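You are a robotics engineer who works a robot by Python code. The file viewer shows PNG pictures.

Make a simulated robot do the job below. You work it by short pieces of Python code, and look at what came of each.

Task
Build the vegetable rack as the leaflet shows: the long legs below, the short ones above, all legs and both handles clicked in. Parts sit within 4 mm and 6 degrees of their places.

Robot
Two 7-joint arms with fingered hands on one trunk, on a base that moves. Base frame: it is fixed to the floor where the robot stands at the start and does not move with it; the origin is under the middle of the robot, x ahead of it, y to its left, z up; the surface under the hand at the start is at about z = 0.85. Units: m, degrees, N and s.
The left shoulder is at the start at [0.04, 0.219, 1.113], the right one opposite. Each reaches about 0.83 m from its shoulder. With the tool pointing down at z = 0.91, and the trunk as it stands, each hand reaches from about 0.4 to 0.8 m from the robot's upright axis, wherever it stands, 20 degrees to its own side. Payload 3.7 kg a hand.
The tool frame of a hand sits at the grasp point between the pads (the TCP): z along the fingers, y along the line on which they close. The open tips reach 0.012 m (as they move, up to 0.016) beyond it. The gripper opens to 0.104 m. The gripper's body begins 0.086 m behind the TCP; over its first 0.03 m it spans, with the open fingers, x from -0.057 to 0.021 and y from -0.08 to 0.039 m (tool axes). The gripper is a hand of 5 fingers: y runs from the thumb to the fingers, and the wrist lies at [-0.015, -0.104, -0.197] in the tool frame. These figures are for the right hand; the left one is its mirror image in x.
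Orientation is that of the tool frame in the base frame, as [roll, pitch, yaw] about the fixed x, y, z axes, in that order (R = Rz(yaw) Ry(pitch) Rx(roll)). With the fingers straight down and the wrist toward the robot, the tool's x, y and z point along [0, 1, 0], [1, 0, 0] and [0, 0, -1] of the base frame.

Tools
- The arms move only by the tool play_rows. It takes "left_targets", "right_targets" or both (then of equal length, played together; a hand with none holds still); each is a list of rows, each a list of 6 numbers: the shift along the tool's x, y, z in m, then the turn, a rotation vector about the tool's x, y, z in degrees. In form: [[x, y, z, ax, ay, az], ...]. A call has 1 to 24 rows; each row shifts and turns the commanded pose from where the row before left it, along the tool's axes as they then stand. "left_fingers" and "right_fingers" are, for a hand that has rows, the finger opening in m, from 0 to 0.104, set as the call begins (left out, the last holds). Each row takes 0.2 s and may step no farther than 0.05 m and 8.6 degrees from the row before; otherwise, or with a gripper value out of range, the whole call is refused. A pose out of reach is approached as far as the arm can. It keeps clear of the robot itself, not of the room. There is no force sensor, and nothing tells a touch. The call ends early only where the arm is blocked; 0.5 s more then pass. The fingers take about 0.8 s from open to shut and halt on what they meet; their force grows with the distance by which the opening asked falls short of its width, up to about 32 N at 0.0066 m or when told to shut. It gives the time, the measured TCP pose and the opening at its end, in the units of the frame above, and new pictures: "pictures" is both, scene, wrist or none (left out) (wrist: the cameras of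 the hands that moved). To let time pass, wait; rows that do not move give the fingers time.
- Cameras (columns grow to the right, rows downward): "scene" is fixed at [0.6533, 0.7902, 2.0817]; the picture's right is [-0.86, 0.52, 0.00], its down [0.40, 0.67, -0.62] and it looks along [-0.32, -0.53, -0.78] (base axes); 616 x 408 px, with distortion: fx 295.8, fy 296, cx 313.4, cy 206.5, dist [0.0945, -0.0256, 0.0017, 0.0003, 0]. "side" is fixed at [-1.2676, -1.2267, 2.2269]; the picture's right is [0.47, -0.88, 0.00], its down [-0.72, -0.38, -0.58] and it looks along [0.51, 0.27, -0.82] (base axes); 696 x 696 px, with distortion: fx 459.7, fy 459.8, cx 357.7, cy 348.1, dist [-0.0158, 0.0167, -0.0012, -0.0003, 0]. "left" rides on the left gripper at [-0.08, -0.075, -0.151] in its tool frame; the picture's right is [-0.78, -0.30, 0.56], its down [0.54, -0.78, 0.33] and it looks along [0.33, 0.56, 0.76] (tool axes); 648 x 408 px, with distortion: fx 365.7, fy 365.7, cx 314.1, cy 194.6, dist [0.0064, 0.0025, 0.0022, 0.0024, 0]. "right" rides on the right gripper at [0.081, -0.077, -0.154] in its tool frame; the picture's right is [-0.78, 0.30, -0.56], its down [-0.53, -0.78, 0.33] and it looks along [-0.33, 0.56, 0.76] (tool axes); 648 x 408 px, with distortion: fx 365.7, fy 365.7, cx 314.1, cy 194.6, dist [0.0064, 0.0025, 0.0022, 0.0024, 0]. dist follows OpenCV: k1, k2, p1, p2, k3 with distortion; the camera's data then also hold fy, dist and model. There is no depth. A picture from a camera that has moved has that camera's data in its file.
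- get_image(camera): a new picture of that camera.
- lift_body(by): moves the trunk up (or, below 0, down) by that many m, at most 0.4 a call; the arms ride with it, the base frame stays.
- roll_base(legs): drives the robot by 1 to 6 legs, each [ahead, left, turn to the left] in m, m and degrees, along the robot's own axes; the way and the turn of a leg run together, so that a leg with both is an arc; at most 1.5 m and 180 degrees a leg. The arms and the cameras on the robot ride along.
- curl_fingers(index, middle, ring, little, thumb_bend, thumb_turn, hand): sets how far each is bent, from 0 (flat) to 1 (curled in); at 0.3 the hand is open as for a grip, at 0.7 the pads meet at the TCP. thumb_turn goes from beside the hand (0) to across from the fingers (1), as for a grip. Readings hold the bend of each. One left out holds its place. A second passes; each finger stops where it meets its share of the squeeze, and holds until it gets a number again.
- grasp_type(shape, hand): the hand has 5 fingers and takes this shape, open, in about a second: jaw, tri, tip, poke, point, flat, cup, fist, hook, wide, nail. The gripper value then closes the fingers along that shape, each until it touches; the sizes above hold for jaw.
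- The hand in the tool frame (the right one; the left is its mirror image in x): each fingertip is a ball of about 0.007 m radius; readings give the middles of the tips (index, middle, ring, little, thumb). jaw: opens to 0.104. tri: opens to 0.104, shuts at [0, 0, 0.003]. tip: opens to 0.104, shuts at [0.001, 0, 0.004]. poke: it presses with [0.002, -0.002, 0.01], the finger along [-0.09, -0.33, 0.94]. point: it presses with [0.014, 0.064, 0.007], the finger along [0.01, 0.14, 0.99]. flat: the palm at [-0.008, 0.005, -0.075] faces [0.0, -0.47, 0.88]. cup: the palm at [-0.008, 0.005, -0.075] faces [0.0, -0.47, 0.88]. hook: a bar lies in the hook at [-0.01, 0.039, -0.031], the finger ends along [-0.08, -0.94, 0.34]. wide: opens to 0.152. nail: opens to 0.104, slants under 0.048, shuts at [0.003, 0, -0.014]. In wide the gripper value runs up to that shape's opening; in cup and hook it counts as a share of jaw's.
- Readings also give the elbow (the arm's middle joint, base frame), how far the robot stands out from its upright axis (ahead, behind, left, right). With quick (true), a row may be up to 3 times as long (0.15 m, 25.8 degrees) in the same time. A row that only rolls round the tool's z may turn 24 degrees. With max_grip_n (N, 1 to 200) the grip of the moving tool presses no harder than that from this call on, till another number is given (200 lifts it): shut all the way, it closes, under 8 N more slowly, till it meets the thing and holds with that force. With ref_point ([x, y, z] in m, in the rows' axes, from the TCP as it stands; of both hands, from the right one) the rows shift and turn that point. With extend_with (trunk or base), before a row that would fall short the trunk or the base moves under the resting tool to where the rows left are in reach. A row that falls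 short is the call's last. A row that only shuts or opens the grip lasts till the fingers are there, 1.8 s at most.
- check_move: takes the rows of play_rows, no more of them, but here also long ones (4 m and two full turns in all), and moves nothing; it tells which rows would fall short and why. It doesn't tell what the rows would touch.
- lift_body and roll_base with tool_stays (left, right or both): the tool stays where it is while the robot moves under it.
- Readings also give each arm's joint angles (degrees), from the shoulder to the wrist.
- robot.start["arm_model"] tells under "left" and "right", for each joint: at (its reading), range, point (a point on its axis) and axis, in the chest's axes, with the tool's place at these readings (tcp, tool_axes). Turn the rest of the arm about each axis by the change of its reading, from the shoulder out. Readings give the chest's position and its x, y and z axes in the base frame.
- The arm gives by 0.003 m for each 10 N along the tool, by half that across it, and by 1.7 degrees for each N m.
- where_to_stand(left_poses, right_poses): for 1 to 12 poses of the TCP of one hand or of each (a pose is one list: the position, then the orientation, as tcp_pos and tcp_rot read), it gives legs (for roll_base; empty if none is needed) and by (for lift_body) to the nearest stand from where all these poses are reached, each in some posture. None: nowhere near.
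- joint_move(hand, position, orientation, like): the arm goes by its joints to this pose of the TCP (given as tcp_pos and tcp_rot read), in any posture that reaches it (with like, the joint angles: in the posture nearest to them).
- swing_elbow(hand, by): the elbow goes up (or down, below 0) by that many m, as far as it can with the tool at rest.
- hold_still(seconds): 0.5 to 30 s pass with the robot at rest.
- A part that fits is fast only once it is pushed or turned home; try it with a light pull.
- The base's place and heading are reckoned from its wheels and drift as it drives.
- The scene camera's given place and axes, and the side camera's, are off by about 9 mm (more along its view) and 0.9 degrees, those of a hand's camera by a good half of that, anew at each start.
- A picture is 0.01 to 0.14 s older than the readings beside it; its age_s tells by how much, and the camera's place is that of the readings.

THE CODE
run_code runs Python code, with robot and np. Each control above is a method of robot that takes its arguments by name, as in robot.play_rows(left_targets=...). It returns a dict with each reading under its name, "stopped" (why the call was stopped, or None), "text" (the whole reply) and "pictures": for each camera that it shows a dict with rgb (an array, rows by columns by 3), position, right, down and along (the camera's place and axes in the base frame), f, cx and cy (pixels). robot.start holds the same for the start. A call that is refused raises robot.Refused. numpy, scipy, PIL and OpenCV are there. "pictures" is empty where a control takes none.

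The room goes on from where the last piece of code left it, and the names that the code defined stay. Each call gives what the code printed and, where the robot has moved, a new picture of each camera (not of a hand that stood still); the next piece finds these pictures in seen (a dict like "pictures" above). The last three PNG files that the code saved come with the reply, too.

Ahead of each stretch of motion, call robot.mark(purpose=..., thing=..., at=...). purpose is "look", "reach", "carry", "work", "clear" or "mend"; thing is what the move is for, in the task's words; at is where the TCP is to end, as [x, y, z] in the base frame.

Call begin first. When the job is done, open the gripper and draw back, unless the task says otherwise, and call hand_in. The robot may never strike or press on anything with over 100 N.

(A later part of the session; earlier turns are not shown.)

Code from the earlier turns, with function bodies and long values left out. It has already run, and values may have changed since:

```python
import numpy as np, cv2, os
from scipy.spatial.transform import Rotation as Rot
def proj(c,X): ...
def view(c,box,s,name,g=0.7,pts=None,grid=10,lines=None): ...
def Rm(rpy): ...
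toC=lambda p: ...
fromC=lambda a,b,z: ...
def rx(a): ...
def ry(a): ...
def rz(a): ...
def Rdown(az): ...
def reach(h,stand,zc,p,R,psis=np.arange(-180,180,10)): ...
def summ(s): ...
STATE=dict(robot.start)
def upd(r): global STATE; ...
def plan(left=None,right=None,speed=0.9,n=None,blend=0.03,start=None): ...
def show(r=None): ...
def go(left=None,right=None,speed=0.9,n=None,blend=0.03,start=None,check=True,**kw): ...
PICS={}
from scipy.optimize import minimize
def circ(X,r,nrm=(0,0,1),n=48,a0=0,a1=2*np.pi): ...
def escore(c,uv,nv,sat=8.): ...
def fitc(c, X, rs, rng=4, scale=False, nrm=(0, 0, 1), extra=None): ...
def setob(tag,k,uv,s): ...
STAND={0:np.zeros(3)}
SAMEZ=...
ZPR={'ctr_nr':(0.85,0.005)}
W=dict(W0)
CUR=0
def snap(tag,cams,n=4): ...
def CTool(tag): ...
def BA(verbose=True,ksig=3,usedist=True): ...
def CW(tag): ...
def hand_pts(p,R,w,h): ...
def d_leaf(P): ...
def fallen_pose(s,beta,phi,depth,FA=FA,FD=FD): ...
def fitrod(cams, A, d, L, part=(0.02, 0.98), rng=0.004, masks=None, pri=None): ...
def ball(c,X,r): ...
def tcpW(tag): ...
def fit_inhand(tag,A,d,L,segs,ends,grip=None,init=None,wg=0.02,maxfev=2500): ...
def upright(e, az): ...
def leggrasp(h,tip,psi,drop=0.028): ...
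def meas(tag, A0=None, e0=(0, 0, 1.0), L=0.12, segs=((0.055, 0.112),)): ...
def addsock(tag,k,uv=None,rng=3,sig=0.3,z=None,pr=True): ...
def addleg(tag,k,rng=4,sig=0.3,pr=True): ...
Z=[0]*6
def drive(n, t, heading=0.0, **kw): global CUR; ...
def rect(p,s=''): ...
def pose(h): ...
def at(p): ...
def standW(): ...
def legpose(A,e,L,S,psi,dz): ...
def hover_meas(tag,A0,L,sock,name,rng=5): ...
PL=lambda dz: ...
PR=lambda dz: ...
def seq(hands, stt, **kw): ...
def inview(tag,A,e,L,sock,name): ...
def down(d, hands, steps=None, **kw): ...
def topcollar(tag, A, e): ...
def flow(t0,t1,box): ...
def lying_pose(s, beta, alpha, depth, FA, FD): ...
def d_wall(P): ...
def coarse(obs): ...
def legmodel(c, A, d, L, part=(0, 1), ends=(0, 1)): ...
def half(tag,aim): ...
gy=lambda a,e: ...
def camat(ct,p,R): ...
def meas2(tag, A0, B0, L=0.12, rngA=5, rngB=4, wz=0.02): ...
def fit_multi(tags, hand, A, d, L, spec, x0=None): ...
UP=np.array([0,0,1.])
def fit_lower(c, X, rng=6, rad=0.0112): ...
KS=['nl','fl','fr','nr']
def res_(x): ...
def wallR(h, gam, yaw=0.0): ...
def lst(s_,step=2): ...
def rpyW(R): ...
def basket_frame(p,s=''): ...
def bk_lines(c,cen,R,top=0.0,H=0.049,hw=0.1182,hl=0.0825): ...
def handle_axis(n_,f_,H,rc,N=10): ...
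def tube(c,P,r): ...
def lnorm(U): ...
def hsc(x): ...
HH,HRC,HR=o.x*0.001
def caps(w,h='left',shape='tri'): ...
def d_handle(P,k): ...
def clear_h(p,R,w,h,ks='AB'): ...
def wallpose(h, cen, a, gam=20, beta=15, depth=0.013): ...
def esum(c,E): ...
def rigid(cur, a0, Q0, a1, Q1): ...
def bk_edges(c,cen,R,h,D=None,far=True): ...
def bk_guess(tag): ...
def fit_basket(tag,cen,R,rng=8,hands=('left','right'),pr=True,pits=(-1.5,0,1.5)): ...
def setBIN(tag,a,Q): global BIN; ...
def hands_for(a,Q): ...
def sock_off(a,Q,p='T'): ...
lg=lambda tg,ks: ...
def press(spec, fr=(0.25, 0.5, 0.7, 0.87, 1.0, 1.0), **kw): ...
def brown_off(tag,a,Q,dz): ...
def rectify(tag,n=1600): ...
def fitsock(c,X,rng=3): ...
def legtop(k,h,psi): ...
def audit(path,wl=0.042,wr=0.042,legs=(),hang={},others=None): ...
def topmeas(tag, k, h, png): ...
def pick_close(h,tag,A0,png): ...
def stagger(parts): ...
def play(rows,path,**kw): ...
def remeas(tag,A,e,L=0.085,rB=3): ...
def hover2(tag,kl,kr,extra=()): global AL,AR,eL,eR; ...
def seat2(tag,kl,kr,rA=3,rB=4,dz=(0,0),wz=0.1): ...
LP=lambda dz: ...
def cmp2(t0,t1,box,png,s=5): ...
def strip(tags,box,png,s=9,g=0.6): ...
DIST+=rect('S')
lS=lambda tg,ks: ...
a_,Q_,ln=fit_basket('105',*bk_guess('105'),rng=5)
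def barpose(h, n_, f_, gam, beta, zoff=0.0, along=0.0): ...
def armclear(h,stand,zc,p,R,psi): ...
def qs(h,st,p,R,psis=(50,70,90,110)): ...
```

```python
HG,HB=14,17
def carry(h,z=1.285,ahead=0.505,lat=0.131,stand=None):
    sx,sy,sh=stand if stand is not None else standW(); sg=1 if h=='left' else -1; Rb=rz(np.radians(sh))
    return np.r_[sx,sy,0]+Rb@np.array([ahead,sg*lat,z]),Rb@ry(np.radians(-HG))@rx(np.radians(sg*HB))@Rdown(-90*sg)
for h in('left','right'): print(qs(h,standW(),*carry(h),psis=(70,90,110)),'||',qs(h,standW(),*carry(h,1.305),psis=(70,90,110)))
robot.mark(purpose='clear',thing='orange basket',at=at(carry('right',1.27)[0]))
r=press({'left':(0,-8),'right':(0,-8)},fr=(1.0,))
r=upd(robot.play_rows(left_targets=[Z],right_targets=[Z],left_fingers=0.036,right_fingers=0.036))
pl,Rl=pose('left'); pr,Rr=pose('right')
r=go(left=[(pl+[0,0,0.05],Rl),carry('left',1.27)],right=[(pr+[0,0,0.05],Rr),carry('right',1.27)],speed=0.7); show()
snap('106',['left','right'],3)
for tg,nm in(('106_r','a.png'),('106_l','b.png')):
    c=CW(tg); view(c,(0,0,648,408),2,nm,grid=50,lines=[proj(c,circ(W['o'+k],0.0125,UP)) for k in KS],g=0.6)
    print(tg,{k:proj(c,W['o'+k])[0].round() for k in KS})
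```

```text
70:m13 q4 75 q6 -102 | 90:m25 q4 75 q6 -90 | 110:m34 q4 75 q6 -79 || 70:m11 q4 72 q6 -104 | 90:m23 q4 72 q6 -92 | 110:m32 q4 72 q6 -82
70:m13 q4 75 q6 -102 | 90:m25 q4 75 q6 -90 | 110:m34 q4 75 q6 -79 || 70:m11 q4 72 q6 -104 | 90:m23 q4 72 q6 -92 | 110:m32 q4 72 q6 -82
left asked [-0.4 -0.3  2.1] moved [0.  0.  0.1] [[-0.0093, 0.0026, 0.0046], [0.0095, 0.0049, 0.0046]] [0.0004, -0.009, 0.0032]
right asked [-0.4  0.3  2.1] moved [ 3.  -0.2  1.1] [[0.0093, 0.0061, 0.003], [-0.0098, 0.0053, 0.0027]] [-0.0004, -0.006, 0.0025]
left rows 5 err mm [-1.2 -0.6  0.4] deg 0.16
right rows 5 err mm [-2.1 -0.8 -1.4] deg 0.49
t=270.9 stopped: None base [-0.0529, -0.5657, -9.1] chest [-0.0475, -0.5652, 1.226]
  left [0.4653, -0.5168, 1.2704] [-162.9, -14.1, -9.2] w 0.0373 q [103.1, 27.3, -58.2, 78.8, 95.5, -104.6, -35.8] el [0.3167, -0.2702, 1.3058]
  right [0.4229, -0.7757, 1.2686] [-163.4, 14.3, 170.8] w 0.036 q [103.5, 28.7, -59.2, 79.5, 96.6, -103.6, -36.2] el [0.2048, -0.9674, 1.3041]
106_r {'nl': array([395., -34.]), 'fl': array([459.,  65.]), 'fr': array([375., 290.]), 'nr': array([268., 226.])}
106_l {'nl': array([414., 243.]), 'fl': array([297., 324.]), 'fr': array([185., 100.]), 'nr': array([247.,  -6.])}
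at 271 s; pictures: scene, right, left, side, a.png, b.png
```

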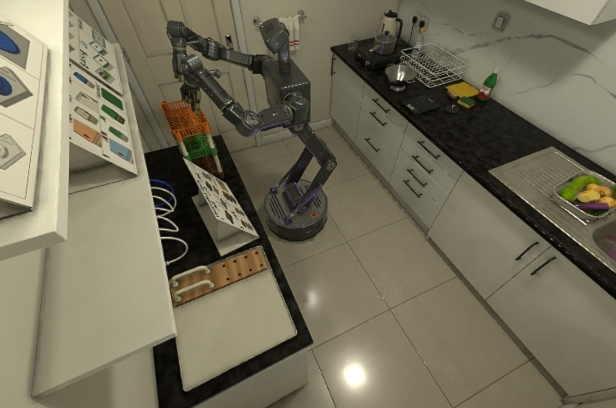

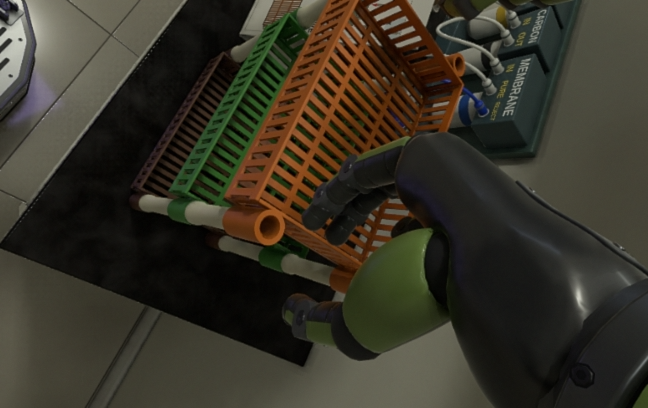

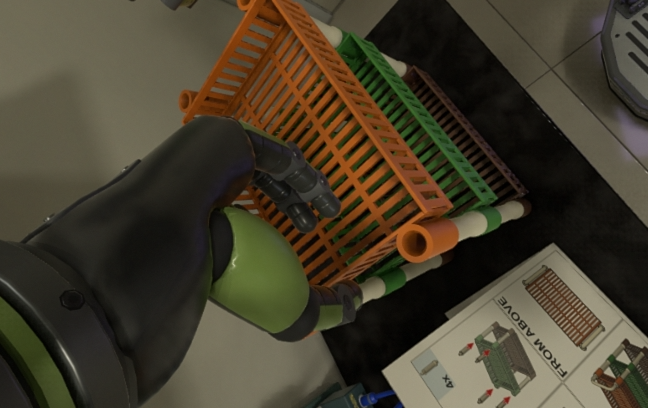

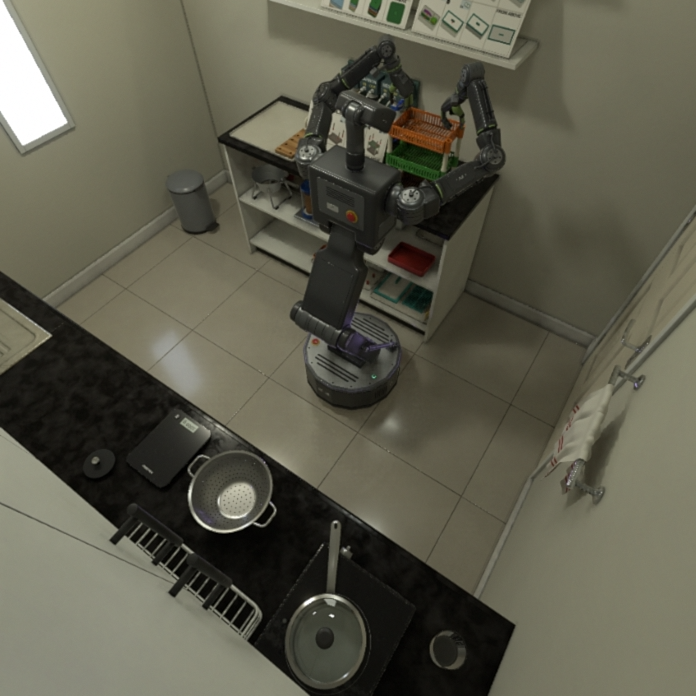

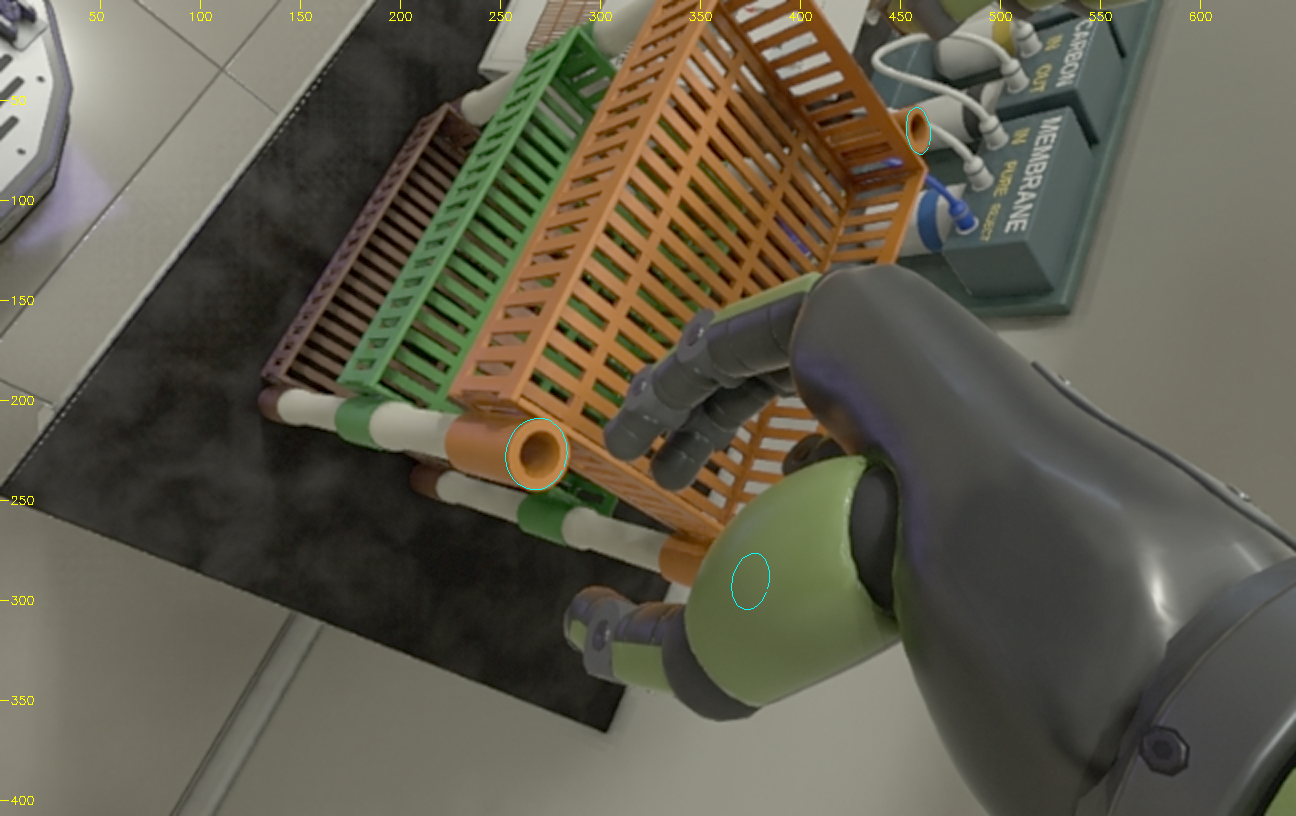

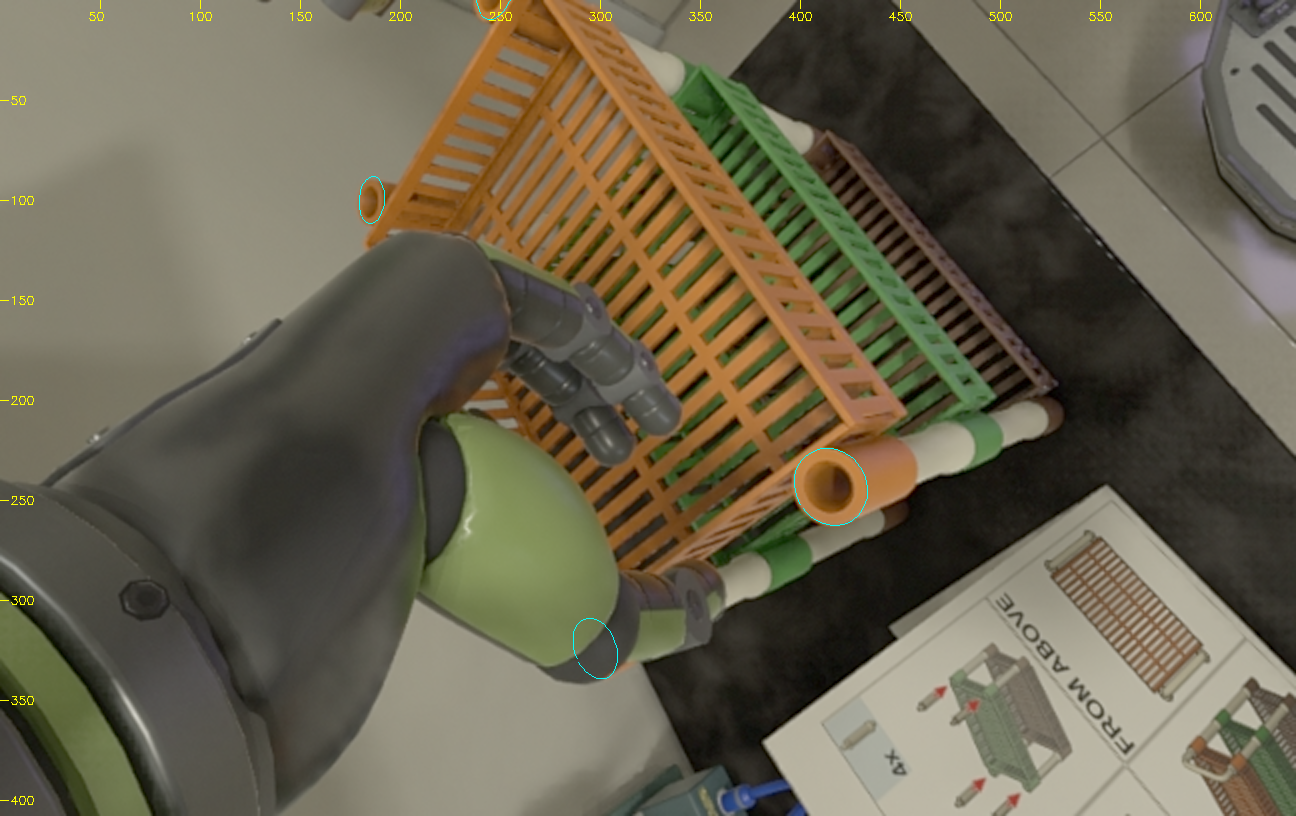

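```python
addsock('106_r','onr'); addsock('106_r','ofl'); addsock('106_l','onl'); addsock('106_l','ofr')
DIST+=rect('o'); SAMEZ.append(['o'+k for k in KS]); ZPR['onl']=(1.2046,0.0005); _=BA(ksig=5,verbose=False)
print({k:toC(W['o'+k]).round(4) for k in KS})
print({k:v for k,v in STATE.items() if 'stands' in k or 'out' in k})
robot.mark(purpose='reach',thing='handle',at=at(barpose('right',W['hB_n'],W['hB_f'],HG,HB)[0]))
r=drive(0.103,0.42,heading=7); show()
snap('107',['left','right'],3)
hs=['hA_n','hA_f','hB_n','hB_f']
def hl(c,k): return tube(c,handle_axis(W['h%s_n'%k],W['h%s_f'%k],HH,HRC),HR)+[proj(c,circ(W['h%s_%s'%(k,e)],0.011,UP)) for e in 'nf']
for tg,nm in(('107_r','a.png'),('107_l','b.png')):
    c=CW(tg); view(c,(0,0,648,408),2,nm,grid=50,lines=hl(c,'A')+hl(c,'B')+[proj(c,circ(np.r_[W[k][:2],0.8735],0.007,UP)) for k in('A1','A2','A3','A4','B1','B2','B3','B4')],g=0.6)
    print(tg,{k:proj(c,W[k])[0].round() for k in hs})
```

```text
106_r onr [1.4 0.4] 2.14
106_r ofl [-0.1 -0.7] 1.97
106_l onl [-0.9  0.1] 1.91
106_l ofr [-0.8  1.1] 1.66
{'nl': array([ 0.5037, -0.4425,  1.2047]), 'fl': array([ 0.6335, -0.4383,  1.2046]), 'fr': array([ 0.642 , -0.7002,  1.2046]), 'nr': array([ 0.512 , -0.7043,  1.2047])}
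{'stands out': [0.549, 0.294, 0.429, 0.436], "left joints allow a turn about the tool's z of": [50.0, -200.0], 'left hand out of reach, approached as far as the arm can': 'row 1', "right joints allow a turn about the tool's z of": [200.0, -60.0]}
drove [0.136 0.987] 8.9 now [0.113 0.392 0.   ] 0.0 None
t=276.9 stopped: None base [0.1559, 0.3771, 0.0] chest [0.1568, 0.3785, 1.2272]
  left [0.6552, 0.5076, 1.2689] [-163.1, -14.2, 0.0] w 0.0373 q [103.0, 27.3, -58.1, 79.0, 95.5, -104.6, -35.7] el [0.4728, 0.7273, 1.3031]
  right [0.6561, 0.244, 1.2698] [-163.0, 14.1, -179.7] w 0.036 q [103.5, 28.5, -59.3, 79.3, 96.6, -103.9, -36.3] el [0.4703, 0.0262, 1.3026]
107_r {'hA_n': array([ 87., 378.]), 'hA_f': array([166., 415.]), 'hB_n': array([126., 329.]), 'hB_f': array([197., 368.])}
107_l {'hA_n': array([315.,   8.]), 'hA_f': array([271.,  53.]), 'hB_n': array([328.,  38.]), 'hB_f': array([283.,  81.])}
at 277 s; pictures: scene, right, left, side, a.png, b.png
```

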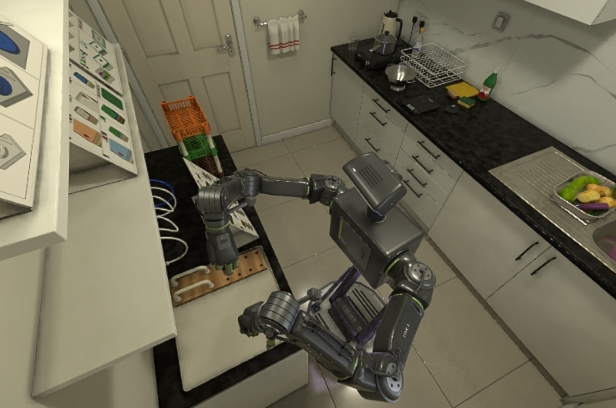

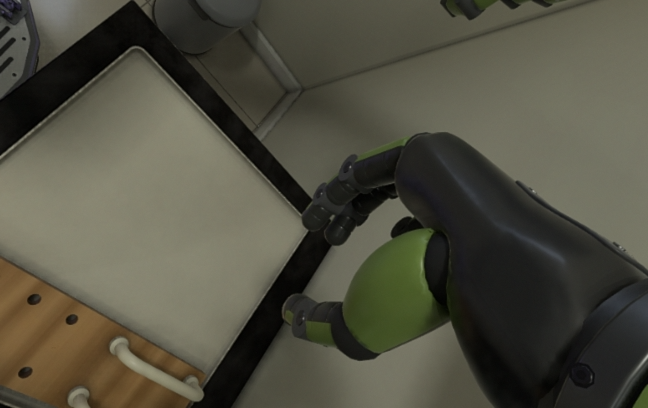

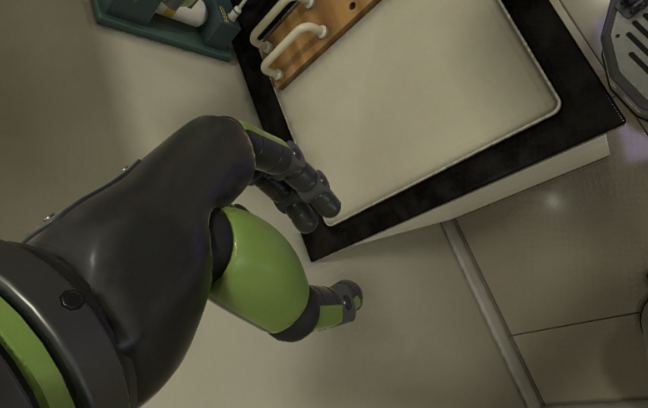

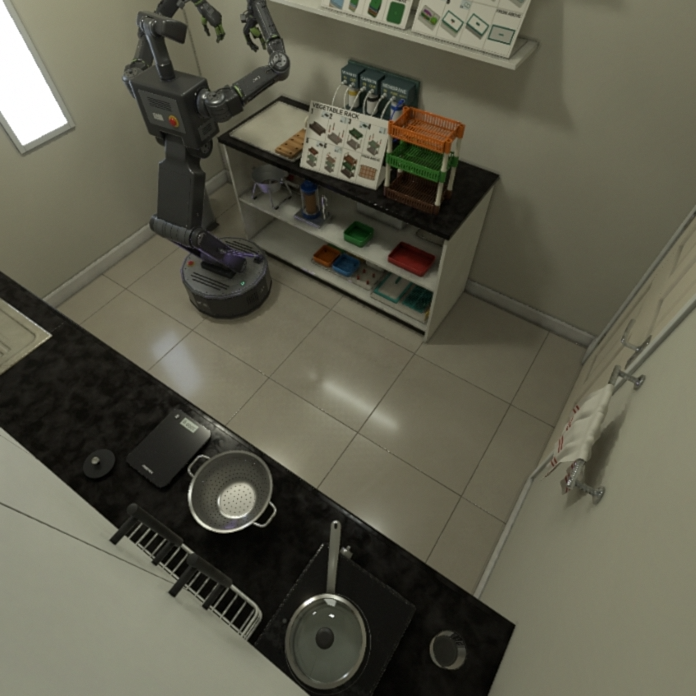

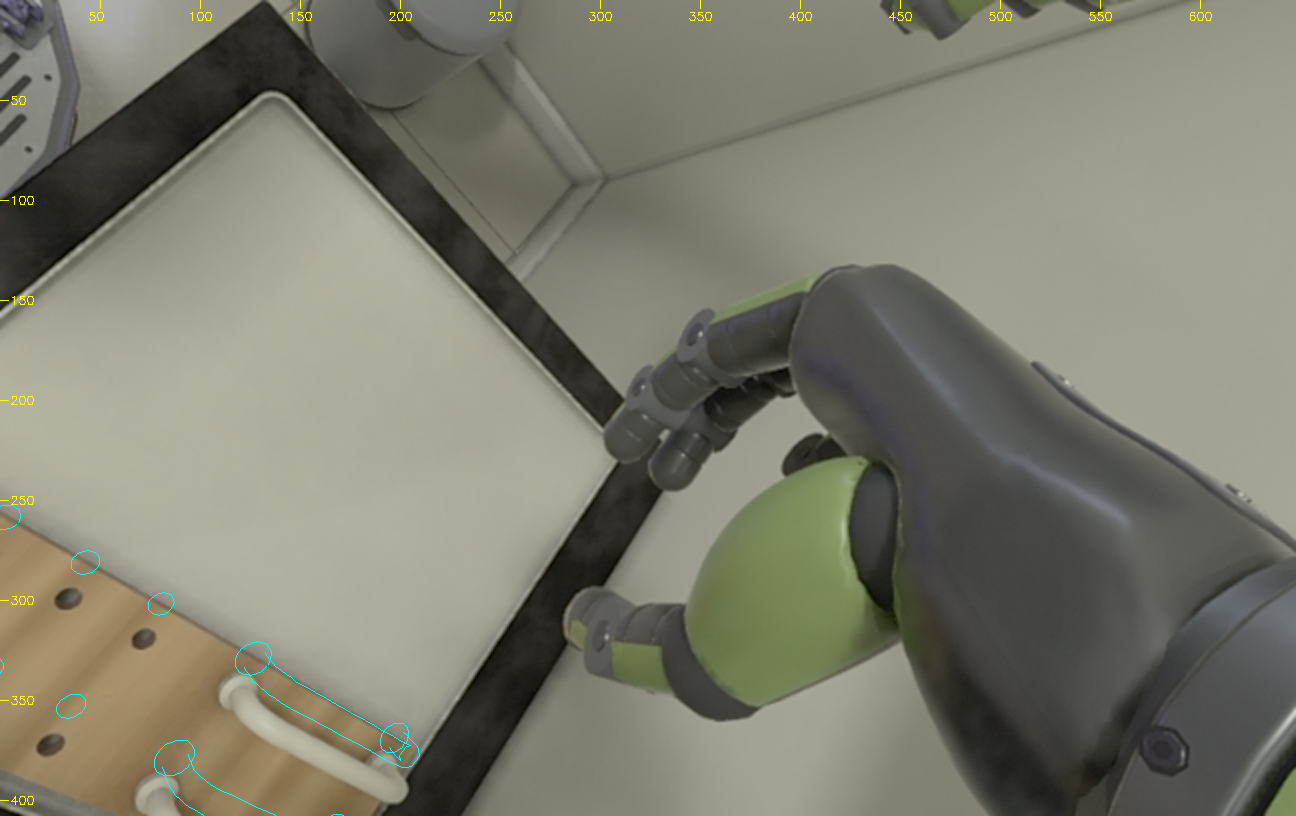

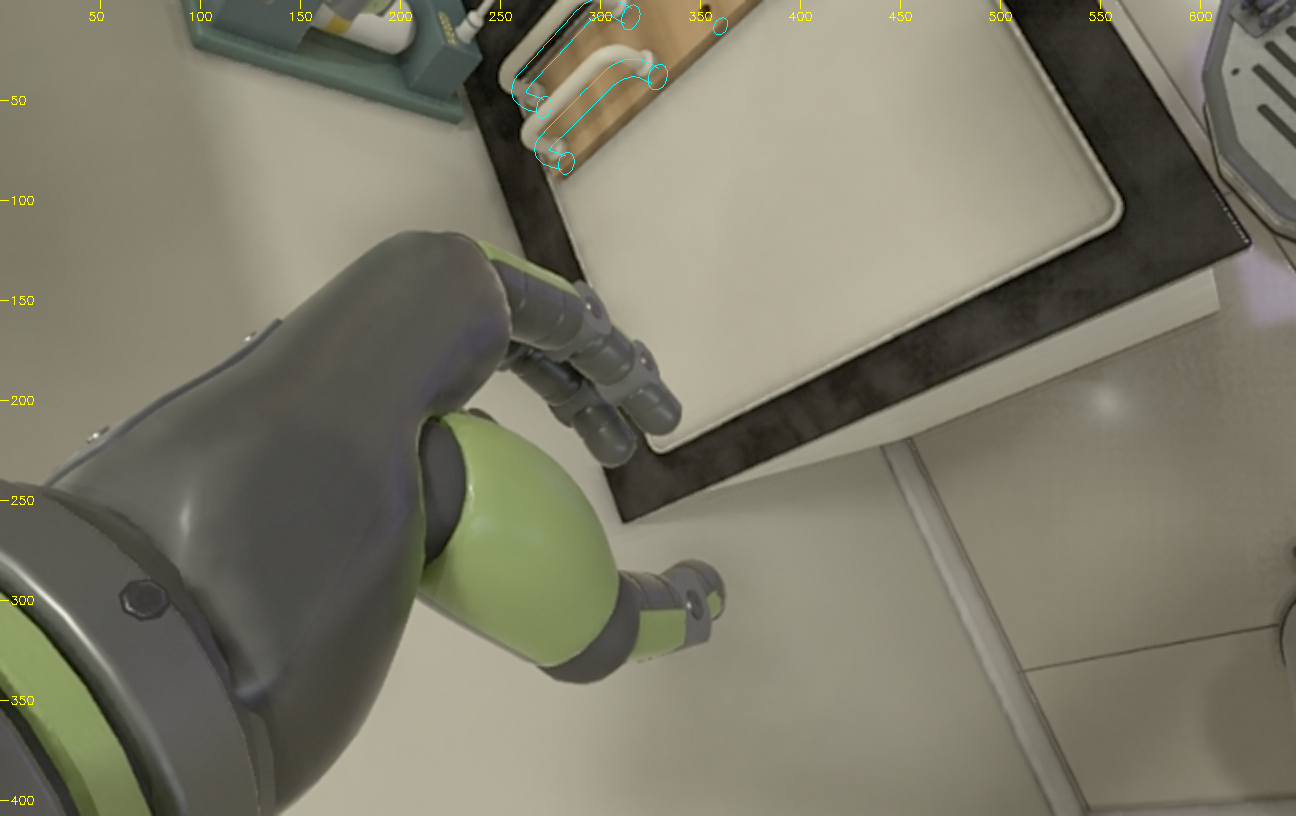

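```python
for k in('A3','A4','B2','B3','B4'): W['ho'+k]=fromC({'2':0.536,'3':0.586,'4':0.636}[k[1]],0.1212 if k[0]=='A' else 0.1912,0.8735)
coarse([('107_r','hoB3',(34,299.3)),('107_r','hoB4',(71.7,319.2)),('107_r','hoA4',(25,372)),('107_l','hoB4',(353,4.5))])
c=CW('107_r'); view(c,(0,270,240,408),5,'a.png',grid=20,lines=hl(c,'A')+hl(c,'B')+[proj(c,circ(W['ho'+k],0.0063,UP)) for k in('A4','B3','B4')],g=0.7)
c=CW('107_l'); view(c,(230,0,380,100),7,'b.png',grid=20,lines=hl(c,'A')+hl(c,'B')+[proj(c,circ(W['ho'+k],0.0063,UP)) for k in('A4','B3','B4')],g=0.7)
c=CW('100_l'); view(c,(70,0,190,160),7,'c.png',grid=20,lines=hl(c,'A')+hl(c,'B'),g=0.7)
print(toC(np.r_[standW()[:2],0]),standW()[2]+6.4)
```

```text
stand [-0.0189  0.0176  0.0214] 1.23 rms 0.5
[0.0921 0.4075 0.    ] 7.6259489316810924
at 277 s; pictures: a.png, b.png, c.png
```

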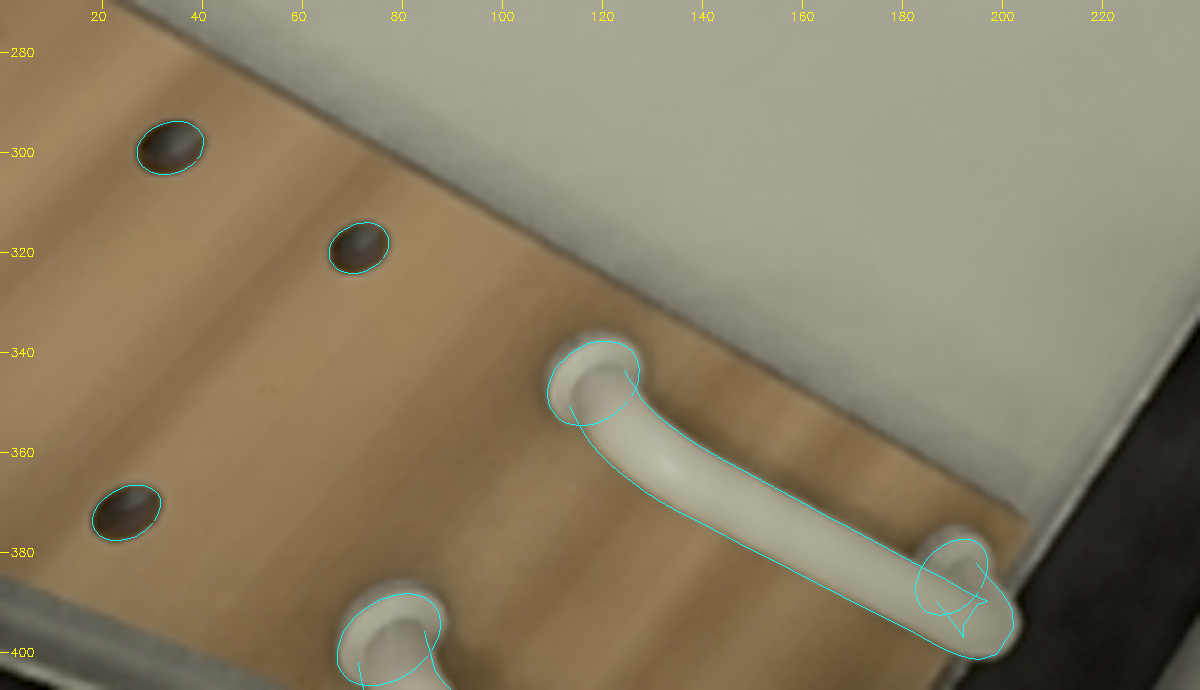

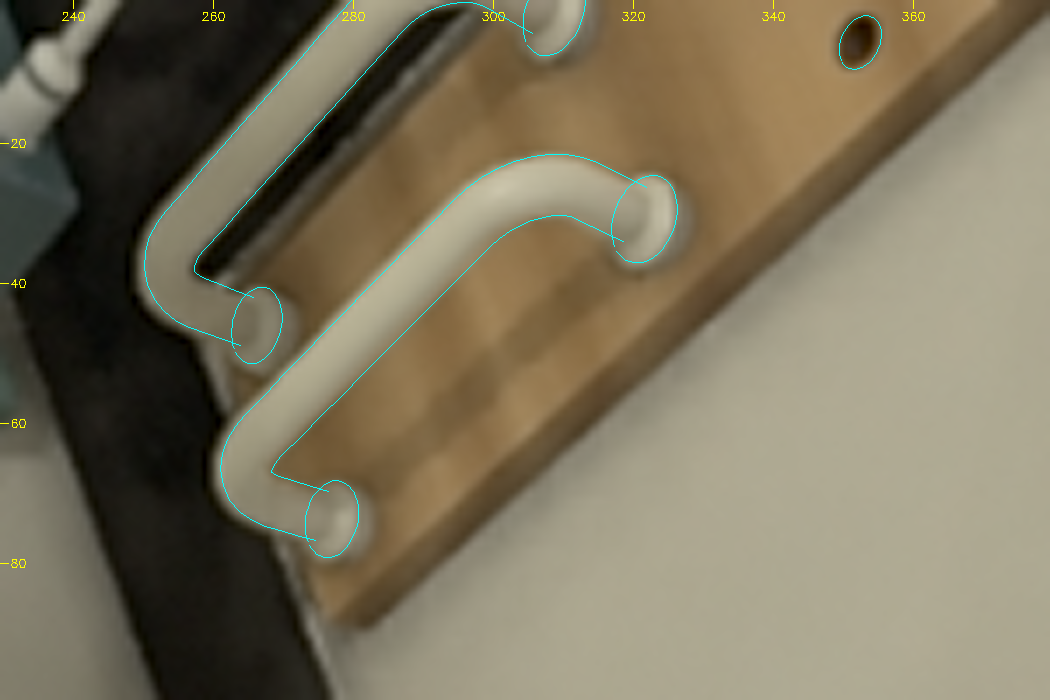

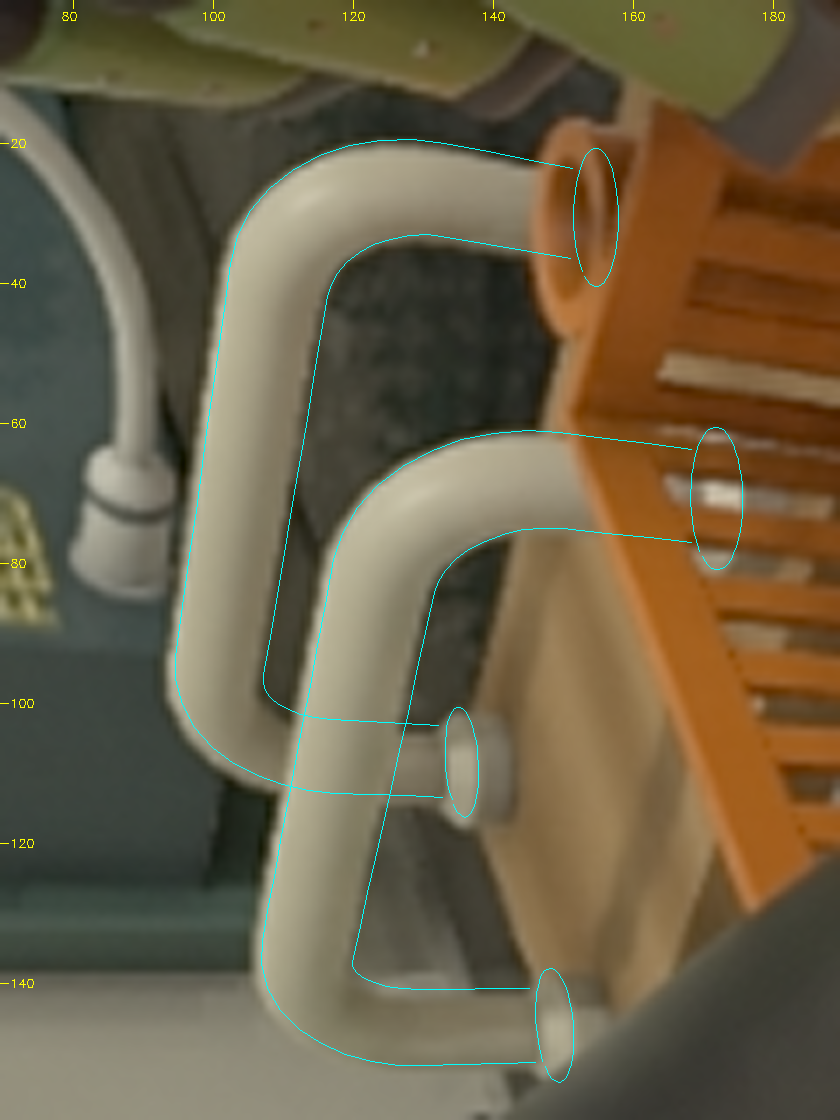

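```python
def addhole(tag,k,rng=2):
    f=fitc(CW(tag),W[k],[0.0063],rng=rng); setob(tag,k,f['uv'],0.3); print(tag,k,f['d'].round(1),round(f['score'],2)); return f['lines']
def d_shelf(P):
    Cc=np.array([toC(p) for p in P]); return np.hypot(np.maximum(0.715-Cc[:,0],0),np.maximum(1.41-Cc[:,2],0))
def audit2(h,path,w=0.036,stand=None,psis=(55,70,85)):
    for p,R in path:
        N,X,Rr=hand_pts(p,R,w,h); ac=[armclear(h,stand if stand is not None else standW(),1.228,p,R,s) for s in psis]
        print(toC(p).round(3),'shelf %.0f'%((d_shelf(X)-Rr).min()*1000),'leaf %.0f'%((d_leaf(X)-Rr).min()*1000),clear_h(p,R,w,h),'forearm',[None if a is None else int(a[0]*1000) for a in ac],'q4',None if ac[1] is None else ac[1][2][3])
gB=barpose('right',W['hB_n'],W['hB_f'],HG,HB); aimR=(gB[0]+UP*0.045,gB[1])
WR=[(fromC(0.70,0.22,1.08),gB[1]),aimR]
rows,path=plan(right=WR,speed=0.8,start={'right':tcpW('107_r')}); audit2('right',path['right']+[gB])
print(robot.check_move(**rows)['text'][:80])
```

```text
[0.61  0.337 1.258] shelf 83 leaf 292 {'A': '385t', 'B': '357t'} forearm [167, 199, 241] q4 80
[0.621 0.323 1.237] shelf 77 leaf 270 {'A': '359t', 'B': '331t'} forearm [155, 188, 231] q4 81
[0.635 0.305 1.209] shelf 69 leaf 243 {'A': '323t', 'B': '296t'} forearm [142, 176, 218] q4 82
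[0.649 0.286 1.181] shelf 62 leaf 219 {'A': '287t', 'B': '262t'} forearm [133, 166, 203] q4 82
[0.663 0.268 1.153] shelf 57 leaf 199 {'A': '251t', 'B': '227t'} forearm [124, 152, 185] q4 81
[0.678 0.249 1.124] shelf 62 leaf 182 {'A': '215t', 'B': '193i'} forearm [113, 136, 164] q4 80
[0.692 0.231 1.096] shelf 76 leaf 168 {'A': '179t', 'B': '157i'} forearm [98, 118, 141] q4 77
[0.709 0.217 1.067] shelf 95 leaf 143 {'A': '145t', 'B': '123i'} forearm [82, 98, 118] q4 73
[0.728 0.208 1.037] shelf 119 leaf 121 {'A': '114t', 'B': '91i'} forearm [65, 78, 94] q4 67
[0.748 0.2   1.008] shelf 147 leaf 104 {'A': '84t', 'B': '60i'} forearm [51, 59, 73] q4 59
[0.763 0.194 0.986] shelf 169 leaf 96 {'A': '63t', 'B': '38i'} forearm [43, 49, 59] q4 52
[0.77  0.191 0.975] shelf 179 leaf 94 {'A': '53t', 'B': '27i'} forearm [41, 45, 54] q4 48
[0.77  0.191 0.93 ] shelf 224 leaf 96 {'A': '30t', 'B': '10t'} forearm [28, 27, 32] q4 45
every row is in reach
right fingertips at the last pose, as now bent (base frame
at 277 s; pictures: scene, side
```

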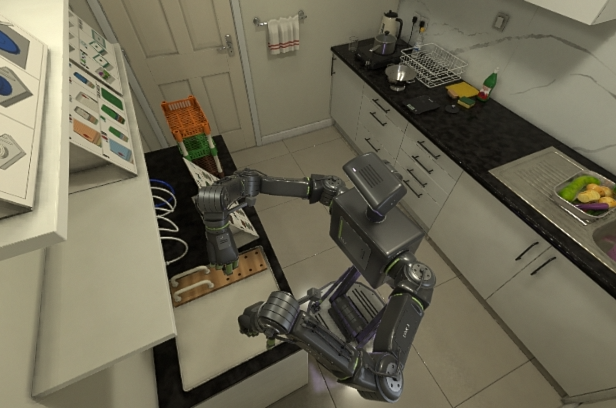

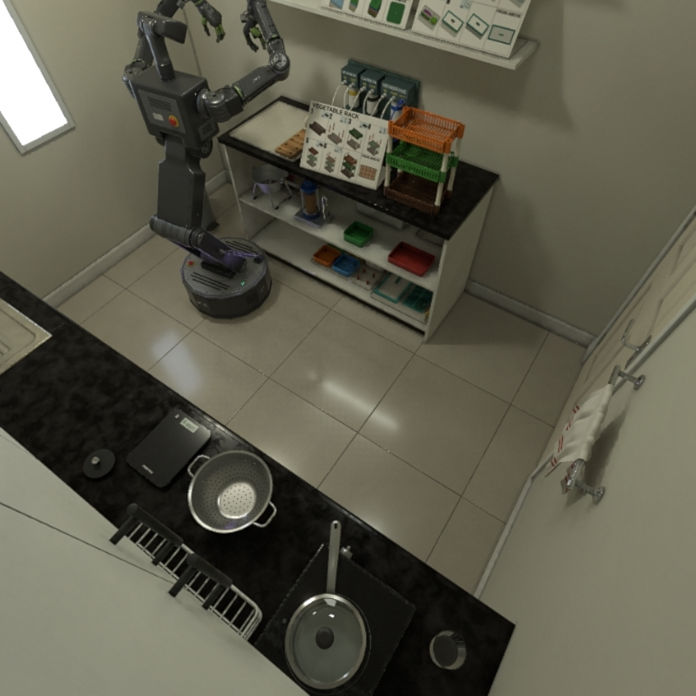

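```python
HCOL=0.009; HCR=0.0113
HAX=handle_axis(np.array([-0.065,0,0]),np.array([0.065,0,0]),HH,HRC); HAX=np.vstack([np.linspace(HAX[i],HAX[i+1],max(1,int(np.linalg.norm(HAX[i+1]-HAX[i])/0.003)),endpoint=False) for i in range(len(HAX)-1)]+[HAX[-1:]])
def h_edges(c,a,Q):
    # 3D silhouette points of a handle with its middle (collar tops) at a: list of (name,points,weight)
    P=a+HAX@Q.T; T=np.gradient(P,axis=0); T/=np.linalg.norm(T,axis=1)[:,None]; V=P-c['position']; V/=np.linalg.norm(V,axis=1)[:,None]; S_=np.cross(T,V); s=np.linalg.norm(S_,axis=1); S_/=s[:,None]
    out=[('t1',P+S_*HR,s>0.45,4.),('t2',P-S_*HR,s>0.45,4.)]; up=Q[:,2]
    for e,x in(('n',-0.065),('f',0.065)):
        F=a+Q[:,0]*x; v=c['position']-F; v-=(v@up)*up; v/=np.linalg.norm(v)
        U=circ(F,HCR,up); out.append(('top'+e,U,np.ones(len(U),bool),1.5))
        U=circ(F-up*HCOL,HCR,up); out.append(('bot'+e,U,(U-F)@v>0.001,1.))
    return out
def occl(c,X,SP,SR):
    d=X-c['position']; L=np.linalg.norm(d,axis=1); u=d/L[:,None]; w=SP-c['position']; s=u@w.T
    return ((np.sum(w*w,1)[None]-s*s<SR[None]**2)&(s<L[:,None]-0.002)).any(1)
def fit_handle(tag,a,Q,w=0.036,frame='W',sig=(3,3,3,4,2,2),rng=3,pr=True,hand=True):
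    h='left' if tag[-1]=='l' else 'right'; c=CW(tag) if frame=='W' else CTool(tag); p,R=tcpW(tag) if frame=='W' else (np.zeros(3),np.eye(3))
    N,SP,SR=hand_pts(p,R,w,h); k=N!='cam'; SP,SR=SP[k],SR[k]+0.002
    def par(x): 
        D=Q@Rot.from_rotvec(np.radians(x[3:6])).as_matrix(); bar=a+Q[:,2]*HH+Q@x[:3]*0.001; return bar-D[:,2]*HH,D
    def masks(x):
        a_,Q_=par(x); M=[]; tubeP=a_+HAX@Q_.T
        for nm,X,m,w_ in h_edges(c,a_,Q_):
            U=proj(c,X); m=m&(U[:,0]>3)&(U[:,0]<644)&(U[:,1]>3)&(U[:,1]<404)&~occl(c,X,tubeP,np.full(len(tubeP),HR*0.93))
            if hand: m=m&~occl(c,X,SP,SR)
            M.append(m)
        return M
    def sc(x,M,lines=False):
        s=0; L=[]
        for (nm,X,_,w_),m in zip(h_edges(c,*par(x)),M):
            if m.sum()<3: continue
            U=proj(c,X); s+=w_*escore(c,U[m],lnorm(U)[m]).sum()/len(U)
            if lines: L+=[U[i] for i in np.split(np.where(m)[0],np.where(np.diff(np.where(m)[0])>1)[0]+1) if len(i)>1]
        return L if lines else -s+0.1*np.sum((x/np.array(sig))**2)
    x=np.zeros(6); M=masks(x); g=np.arange(-rng,rng+.1,1.0)
    x[1:3]=min((sc(np.r_[0,i,j,0,0,0],M),i,j) for i in g for j in g)[1:]
    x[0],x[3]=min((sc(np.r_[i,x[1:3],j,0,0],M),i,j) for i in g for j in g*1.5)[1:]
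    for it in range(2):
        M=masks(x); o=minimize(sc,x,args=(M,),method='Nelder-Mead',options=dict(initial_simplex=x+np.vstack([np.zeros(6),np.eye(6)*0.7]),xatol=0.03,fatol=1e-3,maxfev=500)); x=o.x
    if pr: print(tag,'shift mm',x[:3].round(1),'roll,pitch,yaw',x[3:].round(1),'score %.1f'%-o.fun)
    return par(x)+(sc(x,masks(x),True),)
def hframe(n_,f_):
    u=(f_-n_)/np.linalg.norm(f_-n_); y=np.cross(UP,u); y/=np.linalg.norm(y); return (n_+f_)/2,np.c_[u,y,np.cross(u,y)]
for k in('hoB3','hoB4','hoA4'): addhole('107_r',k)
r=play(rows,path); show()
snap('108',['right'],3)
aH,QH,ln=fit_handle('108_r',*hframe(W['hB_n'],W['hB_f']),sig=(3,3,1,3,0.5,1)); print(toC(aH).round(4))
view(CW('108_r'),(150,150,480,400),4,'a.png',grid=20,lines=ln,g=0.7)
wr=pose('right')[0]+pose('right')[1]@[-0.015,-0.104,-0.197]; sv=STAND[CUR]; b=np.r_[STATE['robot x, y, heading'][:2],0]; el=b+rz(sv[2])@(np.array(STATE['right_elbow'])-b)+np.r_[sv[:2],0]
print(toC(el).round(3),toC(wr).round(3),d_leaf(np.linspace(el,wr,30)).min())
```

```text
107_r hoB3 [0.1 0. ] 2.32
107_r hoB4 [ 0.1 -0.1] 2.4
107_r hoA4 [-0. -0.] 2.37
right rows 12 err mm [-0.7 -3.  -1.4] deg 0.13
t=279.8 stopped: None base [0.1559, 0.3771, 0.0] chest [0.1575, 0.3774, 1.2301]
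  left [0.6557, 0.5058, 1.2696] [-162.9, -14.2, 0.0] w 0.0373 q [102.7, 27.6, -58.1, 79.6, 95.4, -104.4, -35.5] el [0.4754, 0.7285, 1.3028]
  right [0.7979, 0.0696, 0.9735] [-163.0, 13.9, 172.0] w 0.036 q [75.5, 33.9, -62.6, 48.6, 83.2, -76.7, -74.7] el [0.4625, -0.0042, 1.1724]
108_r shift mm [-0.   0.5 -0.3] roll,pitch,yaw [-0.  -0.1  0.2] score 14.8
[0.7701 0.191  0.8816]
[0.447 0.07  1.172] [0.731 0.146 1.189] 0.08767820152600243
at 280 s; pictures: scene, right, side, a.png
```

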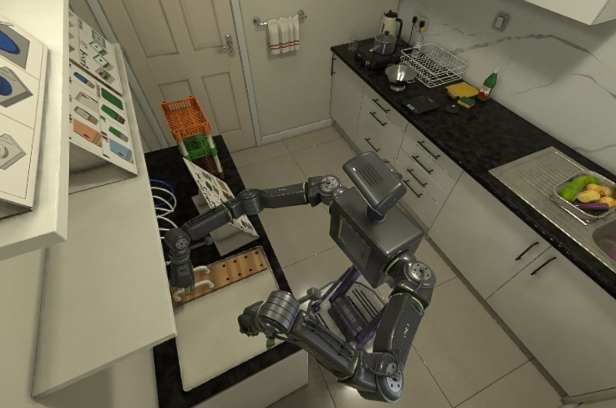

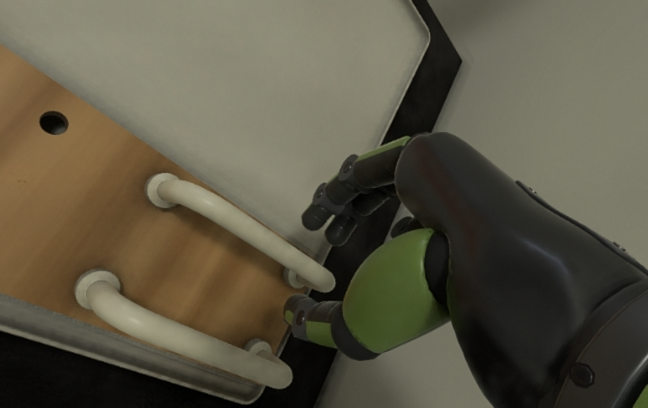

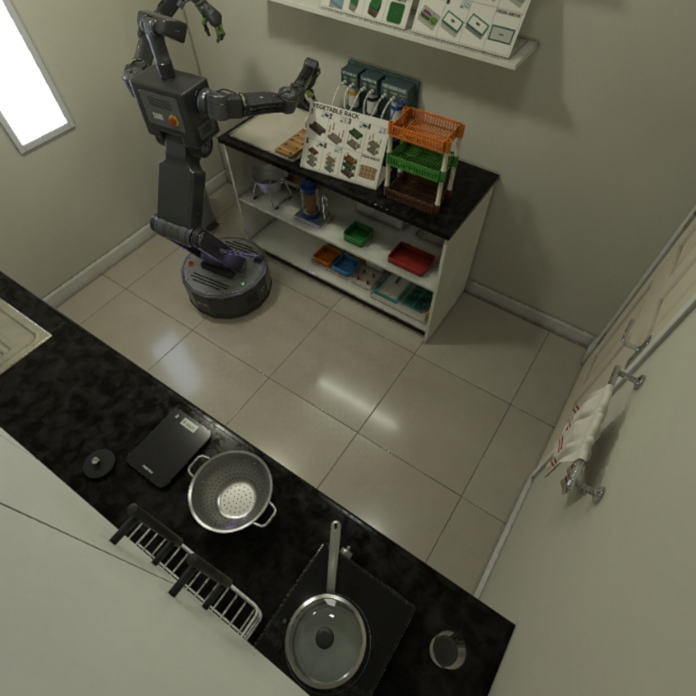

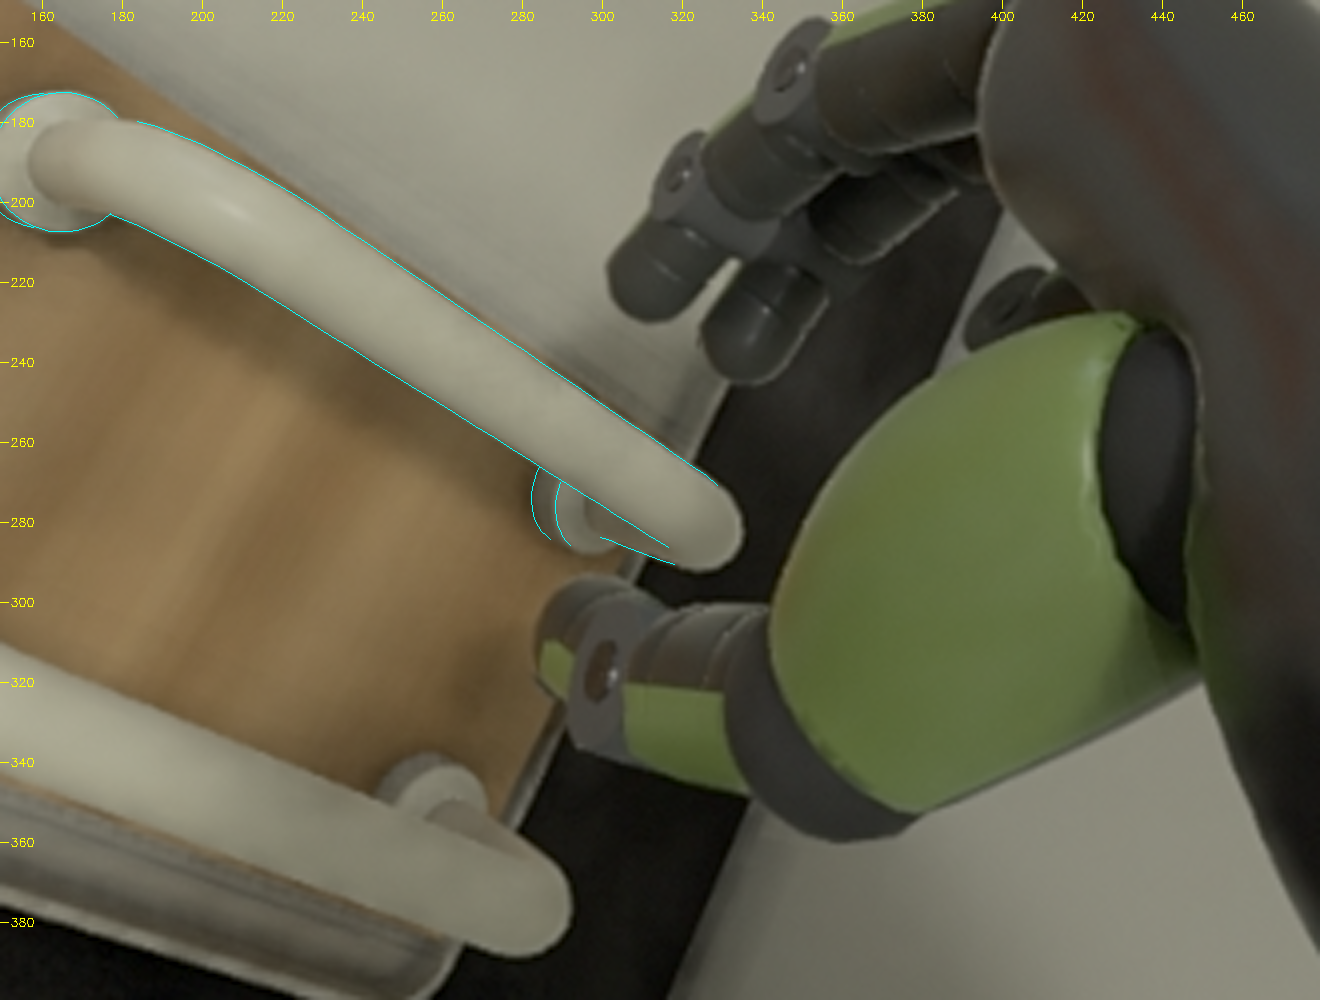

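```python
nH,fH=aH-QH[:,0]*0.065,aH+QH[:,0]*0.065
gB=barpose('right',nH,fH,HG,HB)
r=go(right=[gB],n=4,start={'right':tcpW('108_r')})
snap('109',['right'],3)
aH,QH,ln=fit_handle('109_r',aH,QH,sig=(2,2,1,2,0.5,1)); p,R=tcpW('109_r'); print('bar middle in the tool',(R.T@(aH+QH[:,2]*HH-p)*1000).round(1),'dir',(R.T@QH[:,0]).round(3))
view(CW('109_r'),(150,150,480,400),4,'a.png',grid=20,lines=ln,g=0.7); print(STATE['right_fingertips'])
```

```text
right rows 4 err mm [1.3 1.2 3.3] deg 0.36
109_r shift mm [ 0.6 -0.3 -0.2] roll,pitch,yaw [ 0.2 -0.2 -0. ] score 9.7
bar middle in the tool [-0.1 -1.3  5.9] dir [-0.972  0.073  0.223]
[[0.0097, 0.0246, 0.004], [-0.009, 0.025, 0.0042], [-0.0255, -0.0068, -0.0551], [-0.0361, -0.0088, -0.0622], [-0.0005, -0.0259, 0.0025]]
at 282 s; pictures: scene, right, side, a.png
```

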